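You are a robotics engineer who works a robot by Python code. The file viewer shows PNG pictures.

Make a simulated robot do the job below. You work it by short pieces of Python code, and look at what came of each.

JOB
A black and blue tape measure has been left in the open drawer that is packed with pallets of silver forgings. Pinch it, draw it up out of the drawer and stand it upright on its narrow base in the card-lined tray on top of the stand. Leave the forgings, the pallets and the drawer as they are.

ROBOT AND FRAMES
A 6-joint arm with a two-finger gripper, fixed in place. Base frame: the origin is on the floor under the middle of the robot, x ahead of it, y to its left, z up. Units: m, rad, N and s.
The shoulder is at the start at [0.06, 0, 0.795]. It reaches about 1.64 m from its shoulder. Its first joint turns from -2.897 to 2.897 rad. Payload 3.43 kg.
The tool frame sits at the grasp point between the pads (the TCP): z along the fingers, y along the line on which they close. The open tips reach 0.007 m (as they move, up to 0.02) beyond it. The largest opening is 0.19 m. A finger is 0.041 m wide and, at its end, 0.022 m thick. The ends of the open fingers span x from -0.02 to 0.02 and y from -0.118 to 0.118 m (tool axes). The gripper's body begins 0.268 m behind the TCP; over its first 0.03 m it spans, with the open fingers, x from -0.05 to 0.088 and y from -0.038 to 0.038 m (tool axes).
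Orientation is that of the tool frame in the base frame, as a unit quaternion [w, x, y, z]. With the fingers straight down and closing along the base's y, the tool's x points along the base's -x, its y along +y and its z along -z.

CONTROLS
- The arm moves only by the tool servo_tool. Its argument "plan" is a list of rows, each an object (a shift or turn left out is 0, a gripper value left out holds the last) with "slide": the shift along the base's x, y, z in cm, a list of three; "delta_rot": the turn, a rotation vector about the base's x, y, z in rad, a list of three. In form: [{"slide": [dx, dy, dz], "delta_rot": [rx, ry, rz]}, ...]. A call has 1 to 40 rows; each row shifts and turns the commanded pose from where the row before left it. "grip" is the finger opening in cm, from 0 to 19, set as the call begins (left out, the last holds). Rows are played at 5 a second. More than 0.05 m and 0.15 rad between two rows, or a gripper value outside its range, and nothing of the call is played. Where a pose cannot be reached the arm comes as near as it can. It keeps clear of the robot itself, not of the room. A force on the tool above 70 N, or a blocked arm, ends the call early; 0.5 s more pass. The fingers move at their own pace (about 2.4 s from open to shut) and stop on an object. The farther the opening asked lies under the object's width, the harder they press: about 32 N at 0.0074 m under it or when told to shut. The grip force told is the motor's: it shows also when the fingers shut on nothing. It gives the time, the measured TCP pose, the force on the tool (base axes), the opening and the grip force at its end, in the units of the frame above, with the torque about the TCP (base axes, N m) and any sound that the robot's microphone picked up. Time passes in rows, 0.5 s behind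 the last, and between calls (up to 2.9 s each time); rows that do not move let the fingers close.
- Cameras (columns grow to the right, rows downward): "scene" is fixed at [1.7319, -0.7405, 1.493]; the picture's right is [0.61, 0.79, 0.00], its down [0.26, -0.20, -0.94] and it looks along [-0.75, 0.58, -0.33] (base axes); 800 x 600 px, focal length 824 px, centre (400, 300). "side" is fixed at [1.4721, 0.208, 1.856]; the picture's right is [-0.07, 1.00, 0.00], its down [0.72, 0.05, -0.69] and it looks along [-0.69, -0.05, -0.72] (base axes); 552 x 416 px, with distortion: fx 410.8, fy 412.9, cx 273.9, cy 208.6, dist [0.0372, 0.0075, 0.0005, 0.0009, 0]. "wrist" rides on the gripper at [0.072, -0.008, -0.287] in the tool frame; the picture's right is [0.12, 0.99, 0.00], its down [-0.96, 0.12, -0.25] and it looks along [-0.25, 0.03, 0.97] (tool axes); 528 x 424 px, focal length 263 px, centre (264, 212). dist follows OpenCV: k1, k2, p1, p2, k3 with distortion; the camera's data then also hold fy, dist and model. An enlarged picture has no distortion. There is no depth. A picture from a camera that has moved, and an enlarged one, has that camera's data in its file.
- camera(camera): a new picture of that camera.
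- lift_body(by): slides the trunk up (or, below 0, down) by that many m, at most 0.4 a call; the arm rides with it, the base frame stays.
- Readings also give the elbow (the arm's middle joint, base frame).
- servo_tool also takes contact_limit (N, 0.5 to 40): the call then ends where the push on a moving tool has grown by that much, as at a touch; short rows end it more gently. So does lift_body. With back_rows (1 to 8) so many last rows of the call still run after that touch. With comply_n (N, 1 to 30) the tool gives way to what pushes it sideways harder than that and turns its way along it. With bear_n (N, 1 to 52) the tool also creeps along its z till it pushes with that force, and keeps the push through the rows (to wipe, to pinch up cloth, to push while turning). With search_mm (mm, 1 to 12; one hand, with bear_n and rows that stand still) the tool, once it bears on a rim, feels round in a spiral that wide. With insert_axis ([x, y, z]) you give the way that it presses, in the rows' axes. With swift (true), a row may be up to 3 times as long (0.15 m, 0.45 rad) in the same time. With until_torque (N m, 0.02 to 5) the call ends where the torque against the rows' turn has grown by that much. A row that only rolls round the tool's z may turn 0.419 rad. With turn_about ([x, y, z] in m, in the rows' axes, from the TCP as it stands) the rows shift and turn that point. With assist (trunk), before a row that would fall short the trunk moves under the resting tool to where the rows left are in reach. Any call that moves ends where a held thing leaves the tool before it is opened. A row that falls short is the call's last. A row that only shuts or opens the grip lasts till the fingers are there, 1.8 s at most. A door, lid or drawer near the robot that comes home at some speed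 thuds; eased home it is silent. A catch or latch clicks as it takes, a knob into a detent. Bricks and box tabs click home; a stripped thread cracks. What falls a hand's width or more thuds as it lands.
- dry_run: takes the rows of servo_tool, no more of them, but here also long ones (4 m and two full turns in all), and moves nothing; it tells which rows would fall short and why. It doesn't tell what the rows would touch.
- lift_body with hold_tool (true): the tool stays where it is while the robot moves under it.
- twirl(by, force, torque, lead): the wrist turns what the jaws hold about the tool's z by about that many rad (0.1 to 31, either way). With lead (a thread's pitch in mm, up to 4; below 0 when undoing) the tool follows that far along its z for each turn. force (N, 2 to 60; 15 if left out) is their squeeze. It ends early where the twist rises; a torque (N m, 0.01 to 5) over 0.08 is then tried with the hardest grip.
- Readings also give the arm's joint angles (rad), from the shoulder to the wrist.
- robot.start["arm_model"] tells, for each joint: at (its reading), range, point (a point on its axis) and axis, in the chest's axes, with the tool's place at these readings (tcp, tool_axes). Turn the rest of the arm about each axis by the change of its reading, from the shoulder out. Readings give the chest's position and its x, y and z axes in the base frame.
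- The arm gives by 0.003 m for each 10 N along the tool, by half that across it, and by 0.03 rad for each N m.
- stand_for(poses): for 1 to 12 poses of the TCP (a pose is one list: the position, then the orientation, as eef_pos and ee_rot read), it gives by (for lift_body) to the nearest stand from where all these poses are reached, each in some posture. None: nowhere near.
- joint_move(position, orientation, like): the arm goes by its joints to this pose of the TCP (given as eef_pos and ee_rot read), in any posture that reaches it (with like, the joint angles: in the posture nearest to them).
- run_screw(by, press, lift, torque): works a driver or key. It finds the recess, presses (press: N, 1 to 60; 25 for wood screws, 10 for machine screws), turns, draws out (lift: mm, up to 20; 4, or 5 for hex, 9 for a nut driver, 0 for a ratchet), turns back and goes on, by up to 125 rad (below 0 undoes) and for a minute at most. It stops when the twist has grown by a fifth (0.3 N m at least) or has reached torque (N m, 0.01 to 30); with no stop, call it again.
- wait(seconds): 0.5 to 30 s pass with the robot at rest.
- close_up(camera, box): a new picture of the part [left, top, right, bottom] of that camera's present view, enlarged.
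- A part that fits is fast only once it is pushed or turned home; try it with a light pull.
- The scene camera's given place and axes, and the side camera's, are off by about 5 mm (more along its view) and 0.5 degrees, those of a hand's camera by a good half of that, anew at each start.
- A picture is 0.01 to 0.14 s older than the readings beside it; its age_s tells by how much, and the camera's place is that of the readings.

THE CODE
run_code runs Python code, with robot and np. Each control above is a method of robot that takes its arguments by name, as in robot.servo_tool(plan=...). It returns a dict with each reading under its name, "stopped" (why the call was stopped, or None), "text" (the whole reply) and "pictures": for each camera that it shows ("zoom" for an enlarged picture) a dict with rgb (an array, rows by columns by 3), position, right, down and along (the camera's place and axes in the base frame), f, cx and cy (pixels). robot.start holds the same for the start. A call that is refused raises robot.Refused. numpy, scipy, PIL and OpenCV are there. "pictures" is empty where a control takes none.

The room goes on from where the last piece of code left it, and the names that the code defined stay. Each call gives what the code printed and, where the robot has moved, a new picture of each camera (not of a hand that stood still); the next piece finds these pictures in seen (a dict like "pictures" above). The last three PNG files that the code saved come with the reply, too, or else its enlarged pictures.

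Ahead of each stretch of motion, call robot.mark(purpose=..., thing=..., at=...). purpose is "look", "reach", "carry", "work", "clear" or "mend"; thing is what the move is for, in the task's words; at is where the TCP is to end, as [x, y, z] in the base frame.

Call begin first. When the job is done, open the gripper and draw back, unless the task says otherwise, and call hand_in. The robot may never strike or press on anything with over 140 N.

Request:
begin()

```text
The code runs in /workdir/runs/start0.
time_s: 0.0
eef_pos: [0.4033, 0.5484, 1.2412]
ee_rot: [0.0, 0.0, 1.0, 0.0]
wrist_force: [0.2, -0.5, -0.6]
wrist_torque: [-0.01, -0.01, -0.01]
gripper_width: 0.1899
gripper_force: 0.0
joint angles: [-1.012, 0.164, 0.0, 1.161, 0.0, 1.817, 1.012]
elbow: [0.1465, 0.1391, 1.4838]
trunk travel left (down, up): [-0.17, 0.07]
chest position: [-0.0007, 0.0001, 0.7944]
chest axes: [[1.0, -0.0002, 0.0], [0.0002, 1.0, -0.0002], [0.0, 0.0002, 1.0]]
at 0 s; pictures: scene, wrist, side
```

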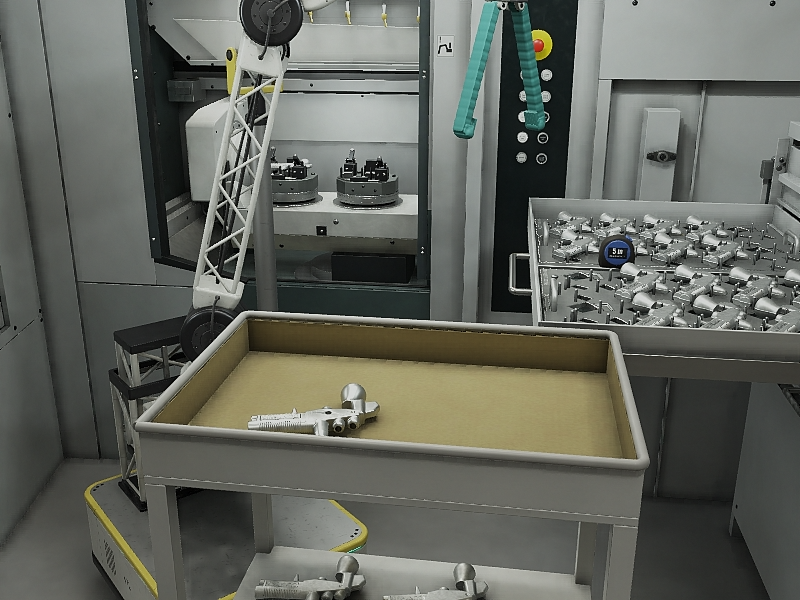

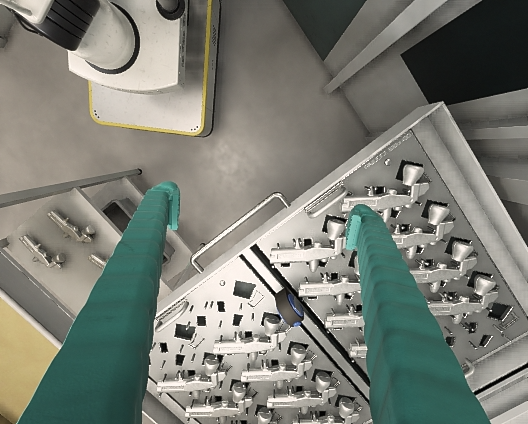

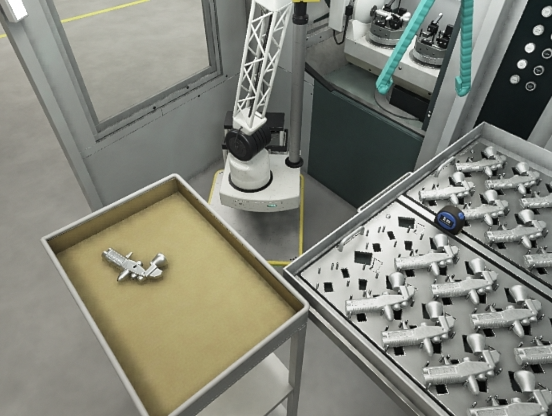

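```python
import numpy as np
from PIL import Image
print(robot.start.keys())
for k,v in robot.start['pictures'].items():
    print(k,{a:b for a,b in v.items() if a!='rgb'})
print(robot.start['arm_model'])
z1=robot.close_up(camera='scene',box=[570,215,670,290])
z2=robot.close_up(camera='side',box=[415,190,491,247])
z3=robot.close_up(camera='wrist',box=[245,270,335,342])
for z in (z1,z2,z3):
    print(z['text'])
    print({a:(b if a!='rgb' else b.shape) for a,b in z['pictures']['zoom'].items()})
```

```text
dict_keys(['stopped', 'text', 'time_s', 'eef_pos', 'ee_rot', 'wrist_force', 'wrist_torque', 'gripper_width', 'gripper_force', 'joint angles', 'elbow', 'trunk travel left (down, up)', 'chest position', 'chest axes', 'pictures', 'arm_model'])
scene {'position': array([ 1.7319, -0.7405,  1.493 ]), 'right': array([0.6093, 0.7929, 0.    ]), 'down': array([ 0.2612, -0.2007, -0.9442]), 'along': array([-0.7487,  0.5753, -0.3294]), 'f': 824.2, 'cx': 400.0, 'cy': 300.0, 'age_s': 0.044}
wrist {'position': array([0.3321, 0.5411, 1.5297]), 'right': array([-1.208e-01,  9.926e-01, -5.000e-04]), 'down': array([0.9615, 0.1172, 0.2485]), 'along': array([ 0.2468,  0.0296, -0.9686]), 'f': 262.9, 'cx': 264.0, 'cy': 212.0, 'age_s': 0.046}
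side {'position': array([1.4721, 0.208 , 1.856 ]), 'right': array([-0.0725,  0.9974,  0.    ]), 'down': array([ 0.7209,  0.0524, -0.691 ]), 'along': array([-0.6892, -0.0501, -0.7228]), 'f': 410.8, 'cx': 273.9, 'cy': 208.6, 'fy': 412.9, 'dist': array([0.0372, 0.0075, 0.0005, 0.0009, 0.    ]), 'model': 'radial', 'age_s': 0.013}
{'at': [-1.01247, 0.16389, 0.0, 1.16029, 0.0, 1.81724, 1.01264], 'range': [[-2.86234, 2.86234], [-1.46608, 2.05949], [0.0, 0.0], [0.03491, 2.56563], [-2.86234, 2.86234], [-2.00713, 2.00713], [-3.00197, 3.00197]], 'point': [[0.06, -0.0001, -0.2143], [0.06, -0.0002, 0.0001], [0.0783, 0.0291, 0.2095], [0.146, 0.1374, 0.6905], [0.2241, 0.2624, 0.7767], [0.4031, 0.5489, 0.8618], [0.4031, 0.549, 0.7918]], 'axis': [[0.0, 0.0002, -1.0], [-0.8481, 0.5298, 0.0001], [0.0, 0.0, 0.0], [-0.8481, 0.5298, 0.0001], [0.5138, 0.8224, 0.2443], [-0.8481, 0.5298, 0.0001], [0.0001, 0.0003, -1.0]], 'slides': [False, False, False, False, False, False, False], 'tcp': [0.4031, 0.5491, 0.4468], 'tool_axes': [[-1.0, 0.0003, -0.0001], [0.0003, 1.0, 0.0003], [0.0001, 0.0003, -1.0]]}
8.00 times; it has an f, cx and cy of its own
{'position': array([ 1.7319, -0.7405,  1.493 ]), 'right': array([0.6093, 0.7929, 0.    ]), 'down': array([ 0.2612, -0.2007, -0.9442]), 'along': array([-0.7487,  0.5753, -0.3294]), 'f': 6593.9, 'cx': -1360.0, 'cy': 680.0, 'age_s': 0.044, 'rgb': (600, 800, 3)}
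7.40 times; it has an f, cx and cy of its own
{'position': array([1.4721, 0.208 , 1.856 ]), 'right': array([-0.0725,  0.9974,  0.    ]), 'down': array([ 0.7209,  0.0524, -0.691 ]), 'along': array([-0.6892, -0.0501, -0.7228]), 'f': 3038.4, 'cx': -1036.1, 'cy': 136.5, 'age_s': 0.013, 'rgb': (417, 552, 3)}
5.87 times; it has an f, cx and cy of its own
{'position': array([0.3321, 0.5411, 1.5297]), 'right': array([-1.208e-01,  9.926e-01, -5.000e-04]), 'down': array([0.9615, 0.1172, 0.2485]), 'along': array([ 0.2468,  0.0296, -0.9686]), 'f': 1542.6, 'cx': 111.5, 'cy': -339.5, 'age_s': 0.046, 'rgb': (424, 528, 3)}
at 0 s; pictures: 002_zoom.png, 003_zoom.png, 004_zoom.png
```

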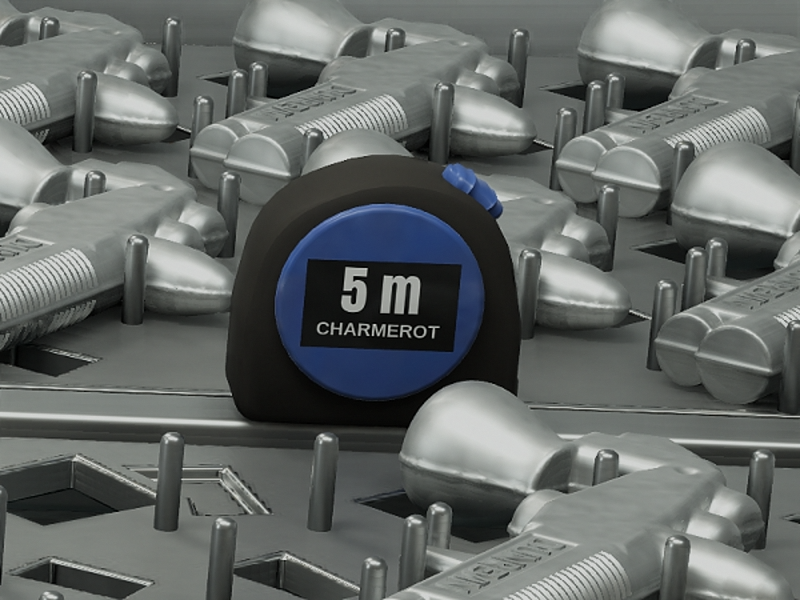

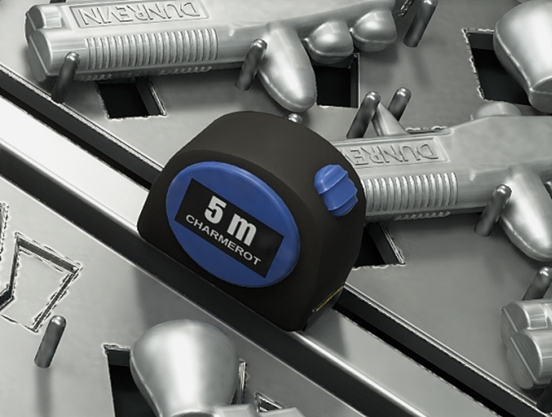

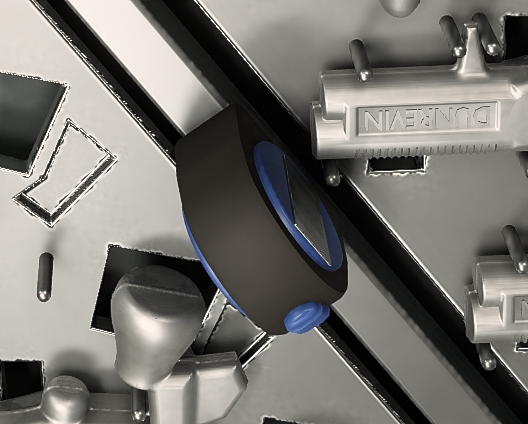

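```python
import cv2
P0=robot.start['pictures']
Z1,Z2,Z3=[z['pictures']['zoom'] for z in (z1,z2,z3)]
def ray(c,u,v):
    if 'dist' in c:
        K=np.array([[c['f'],0,c['cx']],[0,c.get('fy',c['f']),c['cy']],[0,0,1]])
        x,y=cv2.undistortPoints(np.array([[[u,v]]],float),K,np.array(c['dist']))[0,0]
    else:
        x=(u-c['cx'])/c['f']; y=(v-c['cy'])/c.get('fy',c['f'])
    d=np.array(c['right'])*x+np.array(c['down'])*y+np.array(c['along'])
    return np.array(c['position']),d/np.linalg.norm(d)
def tri(*obs):
    A=np.zeros((3,3));b=np.zeros(3);R=[]
    for c,u,v in obs:
        o,d=ray(c,u,v);M=np.eye(3)-np.outer(d,d);A+=M;b+=M@o;R.append((o,M))
    p=np.linalg.solve(A,b)
    return p,[round(float(np.linalg.norm(M@(p-o))),4) for o,M in R]
def proj(c,p):
    q=np.array(p)-c['position'];x=q@c['right']/(q@c['along']);y=q@c['down']/(q@c['along'])
    if 'dist' in c:
        k1,k2,p1,p2,k3=c['dist'];r2=x*x+y*y;s=1+k1*r2+k2*r2*r2+k3*r2**3
        x,y=x*s+2*p1*x*y+p2*(r2+2*x*x),y*s+p1*(r2+2*y*y)+2*p2*x*y
    return np.array([c['cx']+c['f']*x,c['cy']+c.get('fy',c['f'])*y])
def onz(c,u,v,z):
    o,d=ray(c,u,v);return o+d*(z-o[2])/d[2]
np.set_printoptions(precision=4,suppress=True)
print('button',tri((Z1,474,188),(Z2,337,187),(Z3,307,318)))
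print('button',tri((Z1,474,188),(Z2,337,187)))
print('button',tri((Z1,474,188),(Z3,307,318)))
print('label TL',tri((Z1,308,259),(Z2,193,178)))
print('label TR',tri((Z1,461,264),(Z2,283,234)))
print('label BR',tri((Z1,453,352),(Z2,265,278)))
print('label BL',tri((Z1,301,346),(Z2,175,220)))
S,D,W=P0['scene'],P0['side'],P0['wrist']
for n,a,b in [('tray a',(243,313),(176,175)),('tray b',(135,424),(42,239)),('tray c',(615,333),(309,307))]:
    print(n,tri((S,*a),(D,*b)))
print('drawer corner',tri((S,530,199),(D,483,123),(W,442,102)))
for k,c in P0.items():
    Image.fromarray(c['rgb']).resize((c['rgb'].shape[1]*2,c['rgb'].shape[0]*2),Image.LANCZOS).save(k+'_big.png')
```

```text
button (array([0.6935, 0.6552, 1.0462]), [0.0062, 0.0061, 0.002])
button (array([0.7007, 0.6485, 1.0514]), [0.0052, 0.0052])
button (array([0.6959, 0.6587, 1.044 ]), [0.0028, 0.0028])
label TL (array([0.6839, 0.6054, 1.0356]), [0.0046, 0.0046])
label TR (array([0.711 , 0.632 , 1.0361]), [0.0053, 0.0053])
label BR (array([0.7107, 0.6329, 1.012 ]), [0.0051, 0.0051])
label BL (array([0.6837, 0.6057, 1.0121]), [0.0048, 0.0048])
tray a (array([ 0.5503, -0.1606,  1.0179]), [0.0026, 0.0026])
tray b (array([ 0.8232, -0.4481,  1.0178]), [0.002, 0.002])
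tray c (array([0.9836, 0.2538, 1.0224]), [0.0038, 0.0038])
drawer corner (array([0.2236, 0.8457, 1.0245]), [0.0076, 0.0074, 0.0037])
at 0 s; pictures: scene_big.png, wrist_big.png, side_big.png
```

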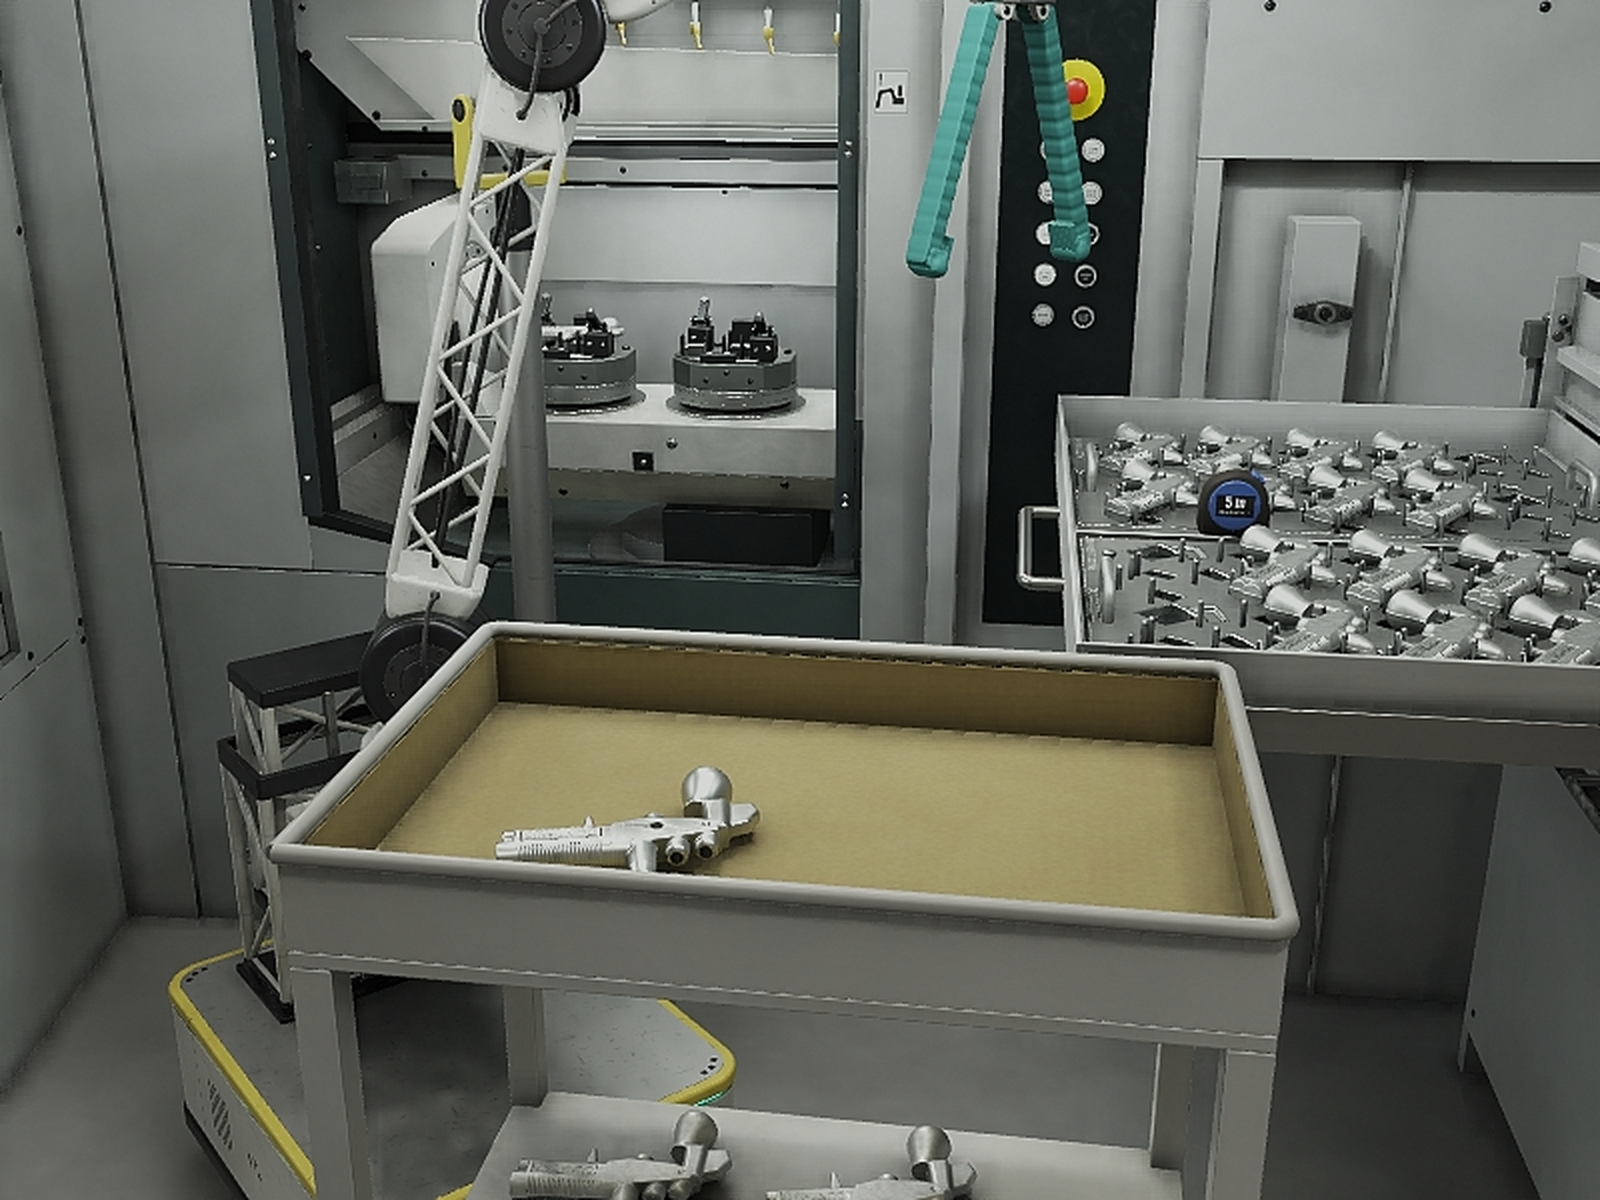

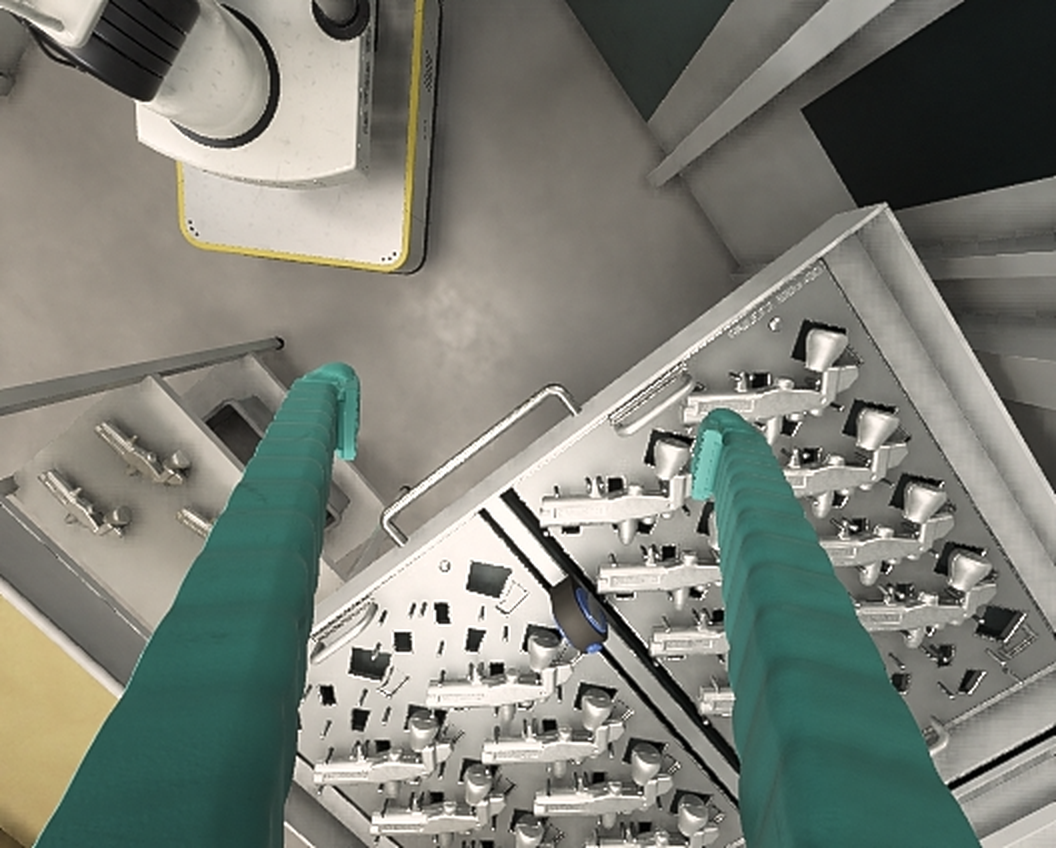

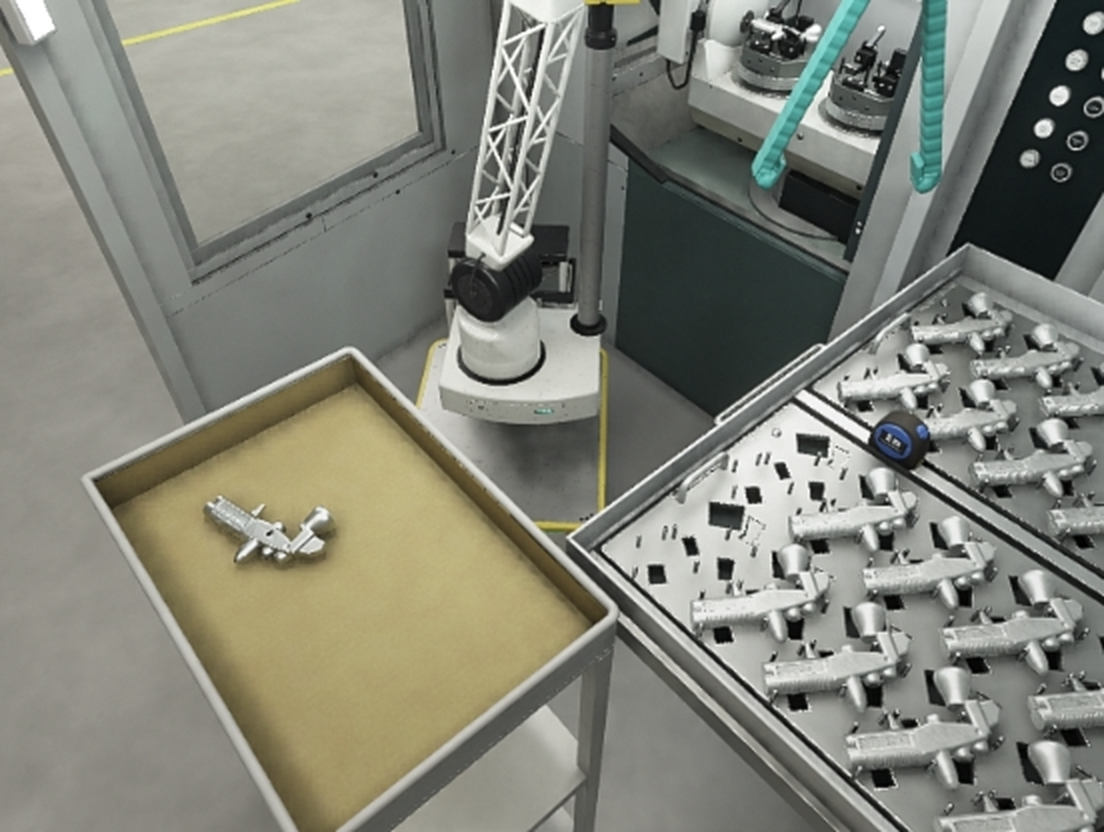

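```python
f1=robot.close_up(camera='scene',box=[435,60,568,160])['pictures']['zoom']
f2=robot.close_up(camera='side',box=[365,30,485,120])['pictures']['zoom']
f3=robot.close_up(camera='wrist',box=[130,130,390,338])['pictures']['zoom']
tcp=np.array(robot.start['eef_pos'])
for s in (-1,1):
    for off in ([0,0.095*s,0],[0,0.107*s,-0.007],[0.02,0.118*s,-0.0],[-0.02,0.118*s,-0.0]):
        print(off,[proj(c,tcp+off) for c in (f1,f2,f3)])
```

```text
[0, -0.095, 0] [array([175.3338, 462.13  ]), array([107.6157, 276.9385]), array([ 98.8727, 142.7928])]
[0, -0.107, -0.007] [array([149.6005, 484.916 ]), array([ 85.5037, 286.4507]), array([ 81.4359, 137.7322])]
[0.02, -0.118, -0.0] [array([164.3431, 474.2722]), array([ 72.9057, 292.9023]), array([ 56.2034, 172.704 ])]
[-0.02, -0.118, -0.0] [array([ 89.7715, 461.3924]), array([ 66.0906, 258.5021]), array([ 57.758 , 101.7751])]
[0, 0.095, 0] [array([550.5207, 418.53  ]), array([425.7339, 288.9347]), array([437.7707, 182.8837])]
[0, 0.107, -0.007] [array([571.7953, 434.5591]), array([442.2287, 299.9981]), array([454.635 , 181.9427])]
[0.02, 0.118, -0.0] [array([631.5955, 419.1854]), array([472.8411, 308.1624]), array([470.3903, 220.9025])]
[-0.02, 0.118, -0.0] [array([554.9901, 408.0924]), array([456.5484, 273.056 ]), array([485.7318, 153.2574])]
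at 0 s; pictures: 005_zoom.png, 006_zoom.png, 007_zoom.png
```

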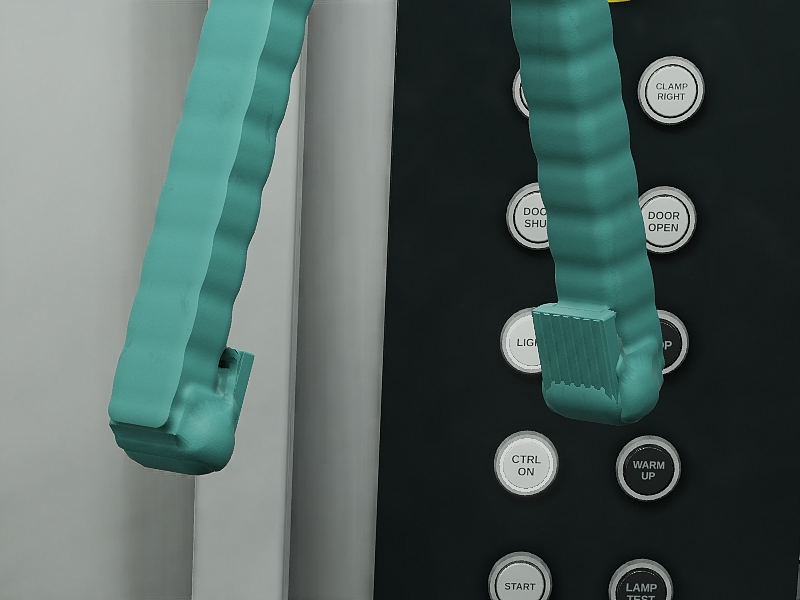

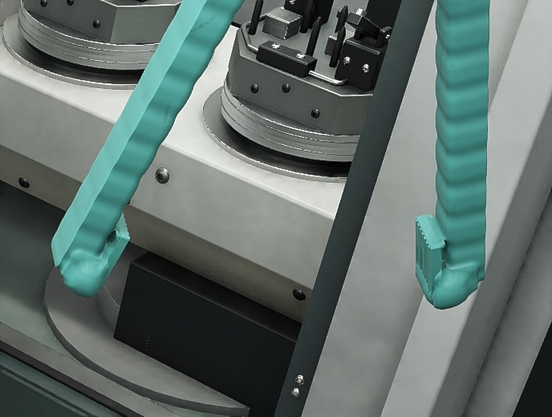

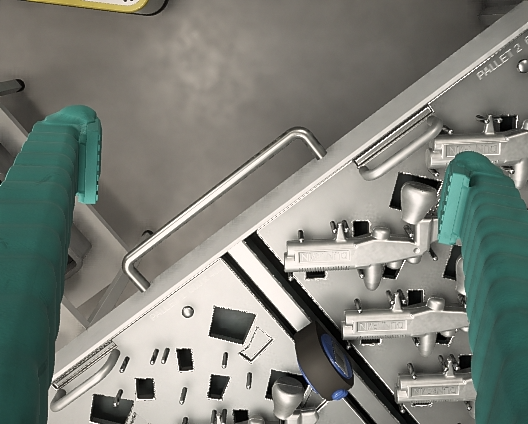

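```python
from scipy.optimize import least_squares
from scipy.spatial.transform import Rotation as Rot
def corr(c,x):
    c=dict(c);R=Rot.from_rotvec(x[3:6]).as_matrix()
    c['position']=np.array(c['position'])+x[:3]
    for k in('right','down','along'):c[k]=R@np.array(c[k])
    return c
# cam idx 0 scene,1 side,2 wrist
pts={'button':[(0,Z1,474,188,.5),(1,Z2,337,187,.5),(2,Z3,307,318,.5)],
'TL':[(0,Z1,308,259,.2),(1,Z2,193,178,.2)],'TR':[(0,Z1,461,264,.2),(1,Z2,283,234,.2)],
'BR':[(0,Z1,453,352,.2),(1,Z2,265,278,.2)],'BL':[(0,Z1,301,346,.2),(1,Z2,175,220,.2)],
'ta':[(0,S,245,313,2),(1,D,175,176,1)],'tb':[(0,S,139,424,2),(1,D,43,239,1)],'tc':[(0,S,613,334,2),(1,D,307,307,1)],
'dc':[(0,S,530,199,1),(1,D,484,123,1),(2,W,442,102,1)],
'fR':[(0,f1,172,462,1),(1,f2,85,286,1)],'fL':[(0,f1,598,414,1),(1,f2,447,300,1)]}
known={'fR':tcp+[0,-.107,-.004],'fL':tcp+[0,.107,-.004]}
names=list(pts)
x0=np.concatenate([np.zeros(18)]+[tri(*[(c,u,v) for i,c,u,v,s in pts[n]])[0] for n in names])
basef=[824.2,410.8,262.9]
def res(x):
    r=[]
    for i in range(3):
        k=1 if i<2 else .6
        r+=list(x[6*i:6*i+3]/(.005*k))+list(x[6*i+3:6*i+6]/(.006*k))
    for j,n in enumerate(names):
        p=x[18+3*j:21+3*j]
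        for i,c,u,v,s in pts[n]:
            r+=list((proj(corr(c,x[6*i:6*i+6]),p)-[u,v])*basef[i]/c['f']/s)
        if n in known:r+=list((p-known[n])/.002)
    return np.array(r)
sol=least_squares(res,x0);X=sol.x
print(sol.cost,X[:18].reshape(3,6))
for j,n in enumerate(names):print(n,X[18+3*j:21+3*j])
cS=lambda c:corr(c,X[0:6]);cD=lambda c:corr(c,X[6:12]);cW=lambda c:corr(c,X[12:18])
print('tray floor corner a',tri((cS(S),249,351),(cD(D),179,192)))
print('tray forging ball',tri((cS(S),353,394),(cD(D),159.5,259)))
print('near forging bell',tri((cS(Z1),480,440),(cD(Z2),175,365),(cW(Z3),158,315)))
print('far forging end',tri((cS(Z1),700,360),(cD(Z2),525,325)))
q=Rot.from_rotvec([0,0,np.pi/4])*Rot.from_quat([0,1,0,0])
print(robot.dry_run(plan=[{'slide':[26.8,8.5,-11],'delta_rot':[0,0,np.pi/4]},{'slide':[0,0,-10]},{'slide':[0,0,12]},{'slide':[25,-62,0]},{'slide':[0,0,-17]}])['text'])
```

```text
6.870425692120515 [[-0.0049  0.0026 -0.0025  0.0013 -0.0027  0.0049]
 [ 0.0064 -0.0012  0.0044 -0.0015 -0.0002 -0.0018]
 [-0.0008 -0.0021 -0.0008 -0.0017  0.0008 -0.0003]]
button [0.691  0.6532 1.0439]
TL [0.6746 0.6089 1.0283]
TR [0.7021 0.6358 1.0288]
BR [0.702  0.6364 1.0048]
BL [0.6748 0.6089 1.0049]
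ta [ 0.5555 -0.1653  1.017 ]
tb [ 0.827  -0.4484  1.0182]
tc [0.9815 0.2466 1.0184]
dc [0.2181 0.8474 1.0196]
fR [0.4032 0.4411 1.2372]
fL [0.4035 0.6564 1.2372]
tray floor corner a (array([ 0.5571, -0.1638,  0.9499]), [0.0013, 0.0013])
tray forging ball (array([ 0.8399, -0.1454,  0.9752]), [0.0, 0.0])
near forging bell (array([0.7356, 0.6037, 0.9933]), [0.0024, 0.0036, 0.0022])
far forging end (array([0.7043, 0.7381, 0.9862]), [0.0018, 0.0018])
every row is in reach
at 0 s; pictures: scene, wrist, side
```

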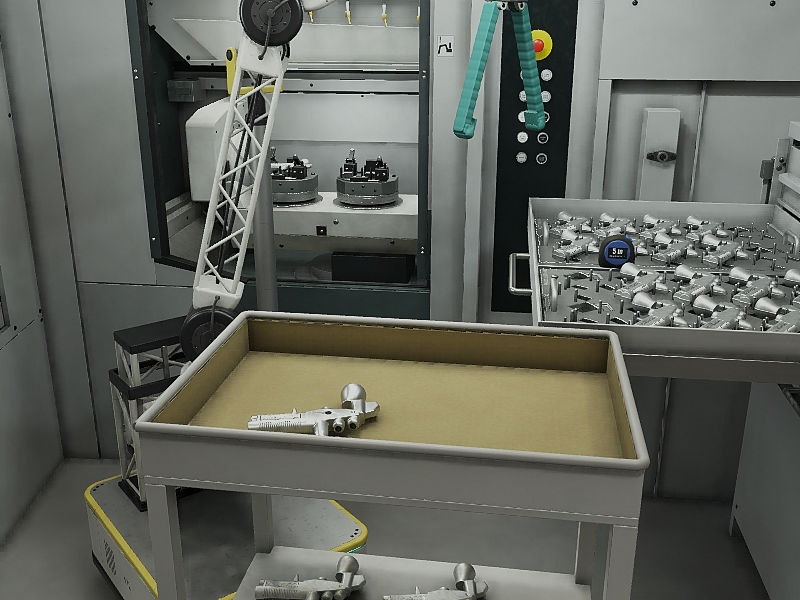

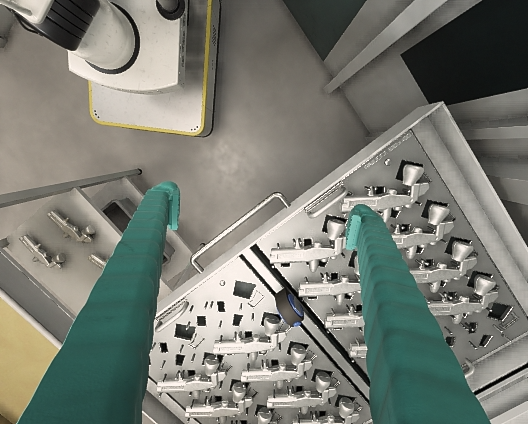

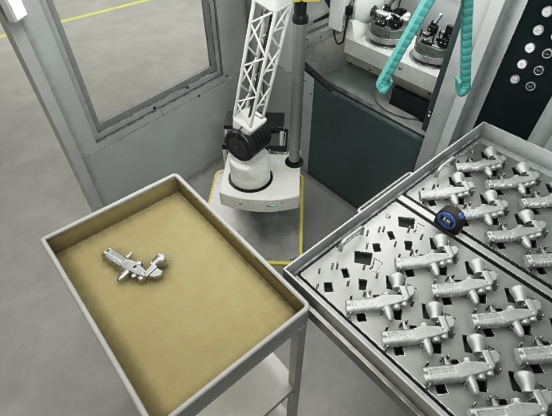

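```python
cmd=np.array(robot.start['eef_pos'],float)
def ease(n):
    t=np.linspace(0,1,n+1);return np.diff(.5-.5*np.cos(np.pi*t))
def rows(d,rz=0,n=10):
    return [{'slide':[float(a) for a in np.array(d)*100*s],'delta_rot':[0,0,float(rz*s)]} for s in ease(n)]
goal=np.array([0.6743,0.6366,1.10])
robot.mark(purpose='reach',thing='tape measure',at=goal.tolist())
r=robot.servo_tool(plan=rows(goal-cmd,np.pi/4,13),grip=6.5);cmd=goal
print(r['text'])
g1=robot.close_up(camera='scene',box=[550,160,700,290])['pictures']['zoom']
g2=robot.close_up(camera='side',box=[395,150,525,250])['pictures']['zoom']
g3=robot.close_up(camera='wrist',box=[199,150,329,254])['pictures']['zoom']
```

```text
time_s: 3.1
eef_pos: [0.6743, 0.6369, 1.0995]
ee_rot: [-0.001, -0.38, 0.925, 0.001]
wrist_force: [0.9, 0.8, 0.4]
wrist_torque: [-0.04, 0.04, -0.01]
gripper_width: 0.0644
gripper_force: 0.0
joint angles: [-0.801, 0.508, 0.0, 0.911, 0.003, 1.721, 0.021]
elbow: [0.3264, 0.2773, 1.3877]
joints allow a turn about the tool's z of: [2.967, -2.967]
trunk travel left (down, up): [-0.17, 0.07]
chest position: [-0.0006, 0.0002, 0.7944]
chest axes: [[1.0, 0.0, -0.0001], [0.0, 1.0, -0.0003], [0.0001, 0.0003, 1.0]]
at 3 s; pictures: scene, wrist, side, 011_zoom.png, 012_zoom.png, 013_zoom.png
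```

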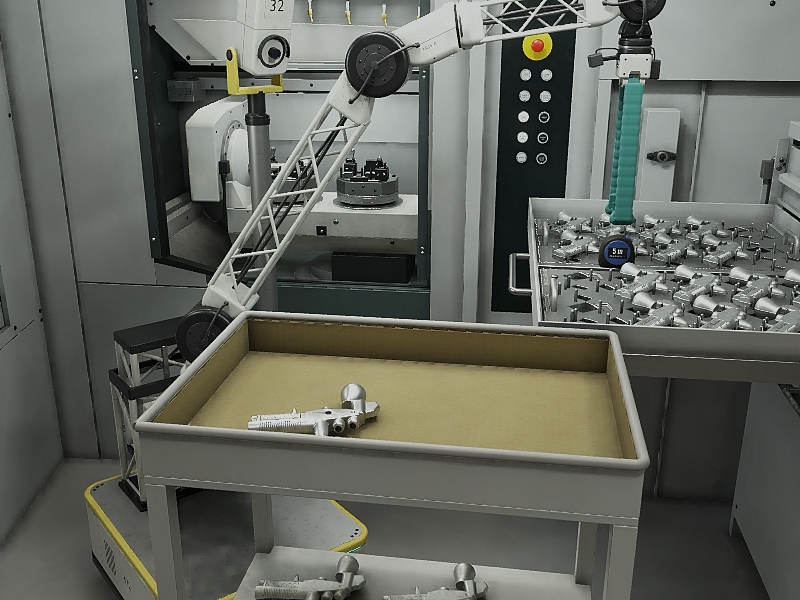

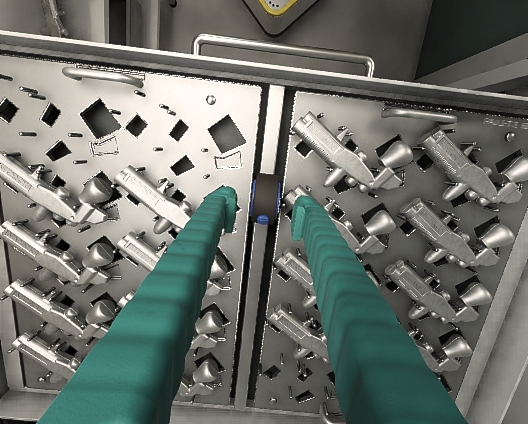

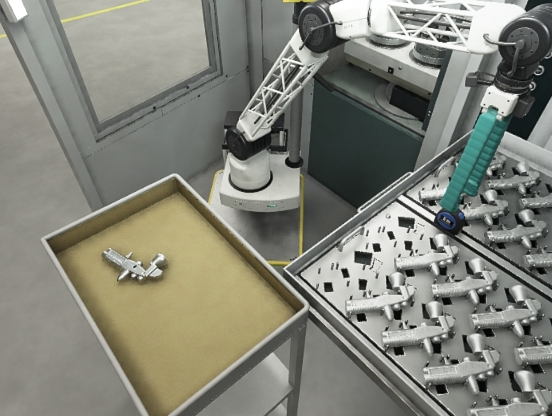

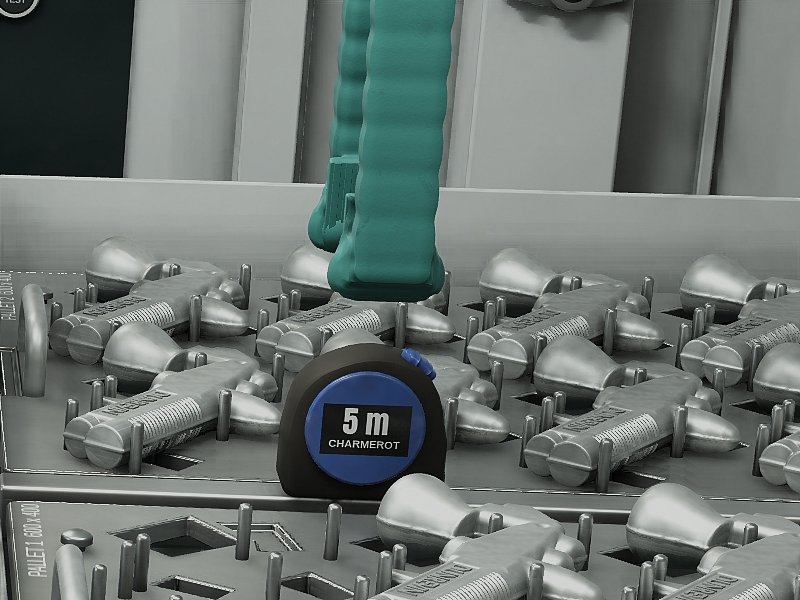

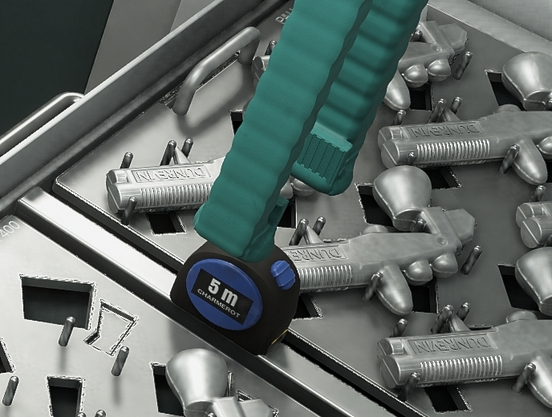

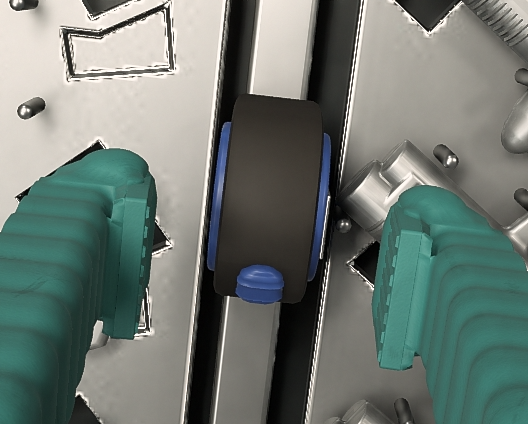

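```python
def Rq(r):
    w,x,y,z=r['ee_rot'];return Rot.from_quat([x,y,z,w]).as_matrix()
T=np.array(r['eef_pos']);R=Rq(r)
a=np.array([1,1,0])/2**.5;n=np.array([-1,1,0])/2**.5
def loc(p):return np.array([(p-T)@a,(p-T)@n,p[2]])
p,e=tri((cS(Z1),474,188),(cD(Z2),337,187),(g3,260,285));print('button',loc(p),e)
p,e=tri((Z3,307,318),(g3,260,285));print('button',loc(p),e)
for nm,u,v,z in [('Ldisc top',225,122,1.02),('Ldisc bot',208,269,1.02),('Rdisc top',330,135,1.02),('Rdisc bot',314,279,1.02),('rearL',236,95,1.01),('rearR',319,102,1.01),('frontL',216,293,1.025),('frontR',302,302,1.025),('bar',284,0,.984),('bar',240,423,.984),('padL',135,338,1.1245),('padL',153,199,1.1245),('padR',379,367,1.1245),('padR',396,228,1.1245)]:
    print(nm,loc(onz(g3,u,v,z)))
for nm,o in [('pin',[(cW(Z3),333,180),(g3,344,227)]),('pin2',[(cW(Z3),365,75),(g3,451,162)]),('forg end',[(cW(Z3),322,72),(g3,406,141)]),('forg end2',[(cW(Z3),314,153),(g3,340,197)])]:
    p,e=tri(*o);print(nm,loc(p),e)
print('bell',loc(np.array([0.7356,0.6037,0.9933])))
# heights from scene camera
def onplane(c,u,v,p0,nn):
    o,d=ray(c,u,v);return o+d*((p0-o)@nn)/(d@nn)
print('near tip bottom',loc(onplane(cS(g1),386,301,T-n*.048,n)))
print('far pad top',loc(onplane(cS(g1),332,157,T+n*.032,n)),'bottom',loc(onplane(cS(g1),329,225,T+n*.032,n)))
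print('tape base',loc(onplane(cS(g1),330,499,T-n*.016,n)),'top',loc(onplane(cS(g1),365,345,T+n*.012,n)),'disc c',loc(onplane(cS(g1),365,430,T-n*.02,n)))
print('bell top',loc(onplane(cS(g1),418,474,T-n*.06,n)))
g4=robot.close_up(camera='wrist',box=[230,165,318,235])['pictures']['zoom']
```

```text
button [0.0245 0.0018 1.0435] [0.0009, 0.0021, 0.0028]
button [0.0258 0.0022 1.047 ] [0.0006, 0.0006]
Ldisc top [-0.0227 -0.0151  1.02  ]
Ldisc bot [ 0.0302 -0.0156  1.02  ]
Rdisc top [-0.0223  0.0214  1.02  ]
Rdisc bot [0.0296 0.0224 1.02  ]
rearL [-0.0312 -0.0124  1.01  ]
rearR [-0.0321  0.0169  1.01  ]
frontL [ 0.0372 -0.0118  1.025 ]
frontR [0.0371 0.0189 1.025 ]
bar [-0.065   0.0011  0.984 ]
bar [0.1033 0.0033 0.984 ]
padL [ 0.0218 -0.0306  1.1245]
padL [-0.0153 -0.0292  1.1245]
padR [0.0226 0.0335 1.1245]
padR [-0.0148  0.0325  1.1245]
pin [0.0117 0.0307 1.0011] [0.0027, 0.0027]
pin2 [-0.0167  0.0665  1.0002] [0.0026, 0.0026]
forg end [-0.0206  0.0512  0.9862] [0.0025, 0.0025]
forg end2 [0.0028 0.029  0.9915] [0.0022, 0.0022]
bell [ 0.0199 -0.0668  0.9933]
near tip bottom [-0.0005 -0.048   1.0833]
far pad top [-0.0195  0.032   1.1299] bottom [-0.0181  0.032   1.0984]
tape base [-0.0127 -0.016   0.9824] top [0.0002 0.012  1.0478] disc c [-0.0006 -0.02    1.0166]
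bell top [ 0.0186 -0.06    1.0087]
at 3 s; pictures: 015_zoom.png
```

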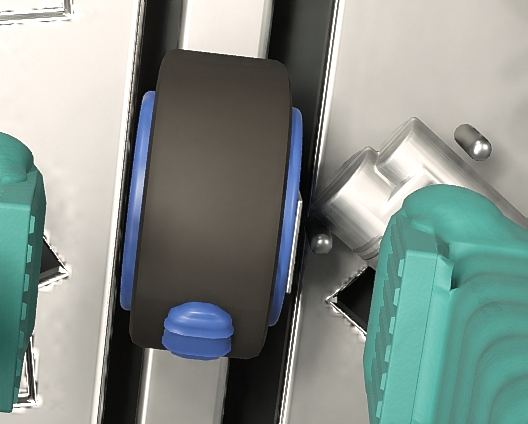

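```python
p,e=tri((cS(Z1),326,434),(cD(Z2),59,318),(g3,25,111));print('pin top',loc(p),e)
p,e=tri((cS(Z1),326,434),(g3,25,111));print('pin top',loc(p),e)
p,e=tri((cS(g1),140,396),(cD(g2),172,174));print('forging label',loc(p),e)
p,e=tri((cS(g1),590,418),(cD(g2),444,132));print('forging label',loc(p),e)
h1=robot.close_up(camera='scene',box=[200,295,333,395])['pictures']['zoom']
h2=robot.close_up(camera='side',box=[135,160,227,229])['pictures']['zoom']
h3=robot.close_up(camera='scene',box=[540,310,673,410])['pictures']['zoom']
```

```text
pin top [-0.0189 -0.0887  1.0012] [0.0011, 0.0026, 0.0032]
pin top [-0.0178 -0.0872  1.0016] [0.0019, 0.0019]
forging label [-0.0942  0.0683  1.0042] [0.0004, 0.0004]
forging label [0.0775 0.1515 1.0261] [0.0666, 0.0666]
at 3 s; pictures: 016_zoom.png, 017_zoom.png, 018_zoom.png
```

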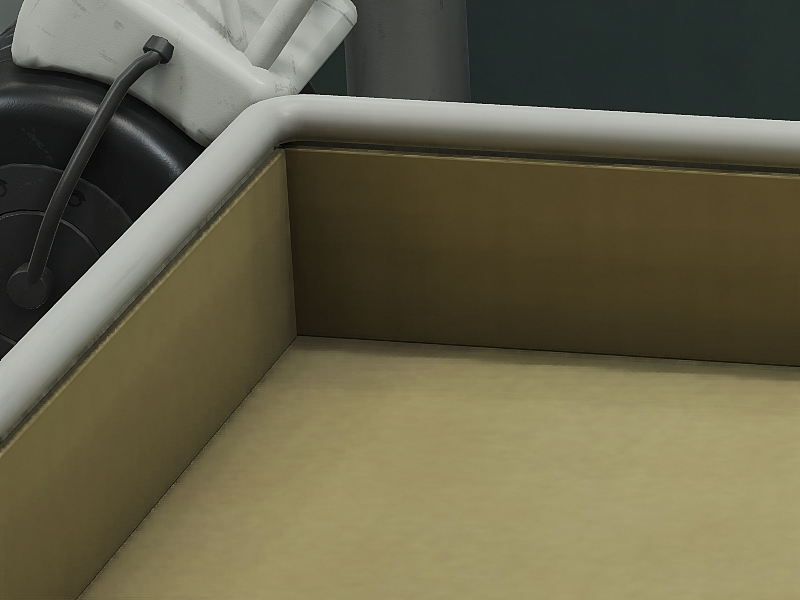

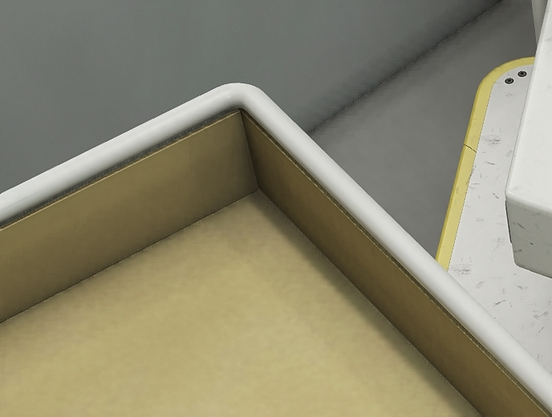

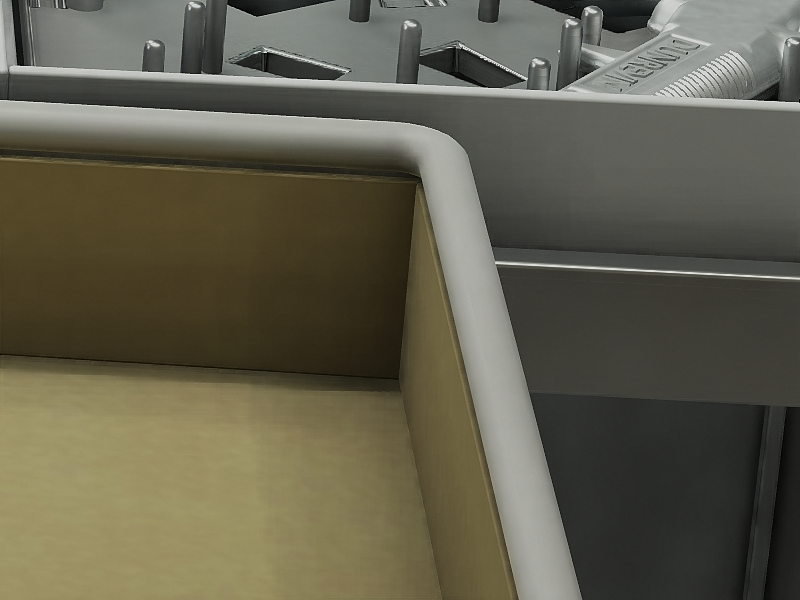

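```python
print('tray floor',tri((cS(h1),297,335),(cD(h2),259,188)),'liner top',tri((cS(h1),285,149),(cD(h2),241,111)))
goal=np.array([0.6743,0.6366,1.028])+n*0.0015
robot.mark(purpose='reach',thing='tape measure',at=goal.tolist())
r=robot.servo_tool(plan=rows(goal-cmd,0,7),grip=5.8);cmd=goal
print(r['text'])
g1=robot.close_up(camera='scene',box=[550,190,683,290])['pictures']['zoom']
g2=robot.close_up(camera='side',box=[405,180,497,249])['pictures']['zoom']
g3=robot.close_up(camera='wrist',box=[199,160,329,264])['pictures']['zoom']
```

```text
tray floor (array([ 0.5577, -0.1648,  0.9521]), [0.0005, 0.0005]) liner top (array([ 0.5579, -0.1647,  1.0075]), [0.0001, 0.0001])
time_s: 5.0
eef_pos: [0.674, 0.6396, 1.0277]
ee_rot: [-0.001, -0.384, 0.923, 0.002]
wrist_force: [0.1, 0.3, 0.3]
wrist_torque: [-0.06, 0.0, 0.01]
gripper_width: 0.0576
gripper_force: 0.1
joint angles: [-0.805, 0.487, 0.0, 1.091, 0.003, 1.564, 0.016]
elbow: [0.3172, 0.2668, 1.3979]
joints allow a turn about the tool's z of: [2.967, -2.967]
trunk travel left (down, up): [-0.17, 0.07]
chest position: [-0.0006, 0.0002, 0.7944]
chest axes: [[1.0, 0.0, -0.0001], [0.0, 1.0, -0.0003], [0.0001, 0.0003, 1.0]]
at 5 s; pictures: scene, wrist, side, 020_zoom.png, 021_zoom.png, 022_zoom.png
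```

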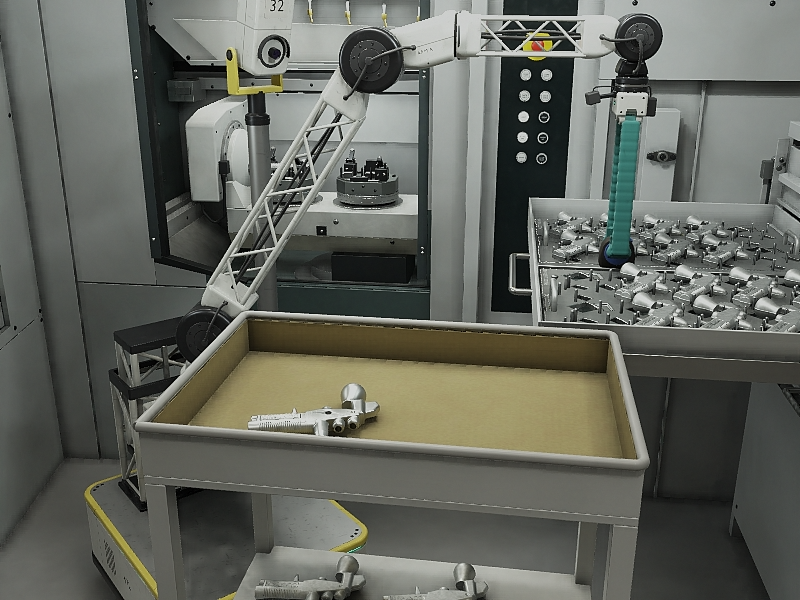

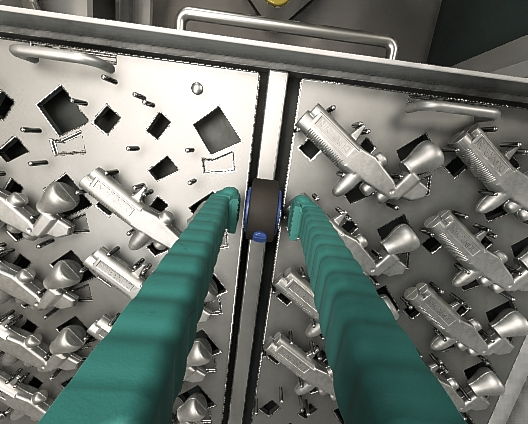

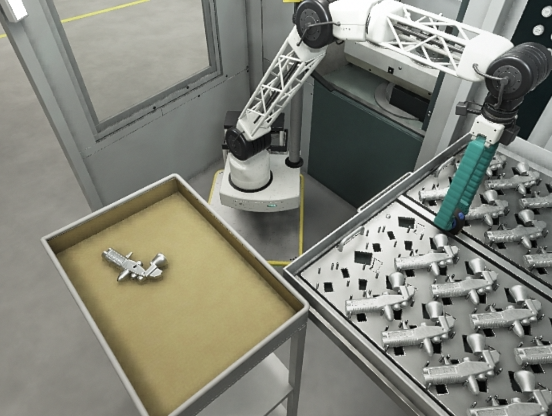

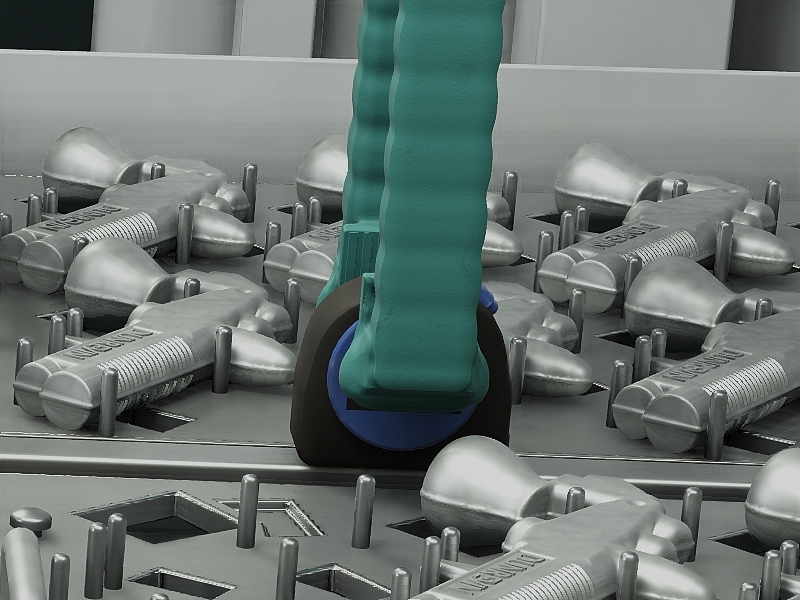

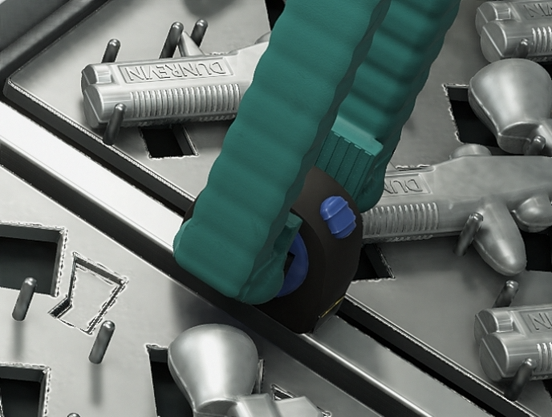

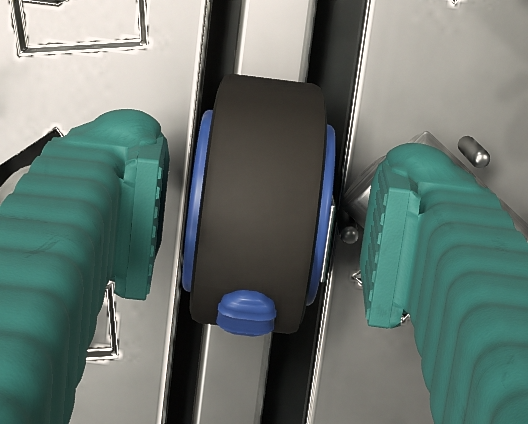

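```python
goal=cmd-n*0.0013
robot.mark(purpose='reach',thing='tape measure',at=goal.tolist())
r=robot.servo_tool(plan=rows(goal-cmd,0,1)+[{'slide':[0,0,0]}]*3,grip=2.8);cmd=goal
print(r['text']);rg=r
g1=robot.close_up(camera='scene',box=[550,190,683,290])['pictures']['zoom']
g2=robot.close_up(camera='side',box=[405,180,497,249])['pictures']['zoom']
g3=robot.close_up(camera='wrist',box=[199,160,329,264])['pictures']['zoom']
```

```text
time_s: 5.9
eef_pos: [0.6738, 0.6377, 1.0284]
ee_rot: [-0.001, -0.384, 0.923, 0.002]
wrist_force: [0.0, -0.2, 0.3]
mean force: [0.38, 0.03, 0.01]
wrist_torque: [0.01, 0.01, -0.03]
gripper_width: 0.0319
gripper_force: 12.5
joint angles: [-0.803, 0.485, 0.0, 1.091, 0.003, 1.564, 0.014]
elbow: [0.3175, 0.268, 1.3979]
joints allow a turn about the tool's z of: [2.967, -2.967]
trunk travel left (down, up): [-0.17, 0.07]
chest position: [-0.0006, 0.0002, 0.7944]
chest axes: [[1.0, 0.0, -0.0001], [0.0, 1.0, -0.0003], [0.0001, 0.0003, 1.0]]
at 6 s; pictures: scene, wrist, side, 025_zoom.png, 026_zoom.png, 027_zoom.png
```

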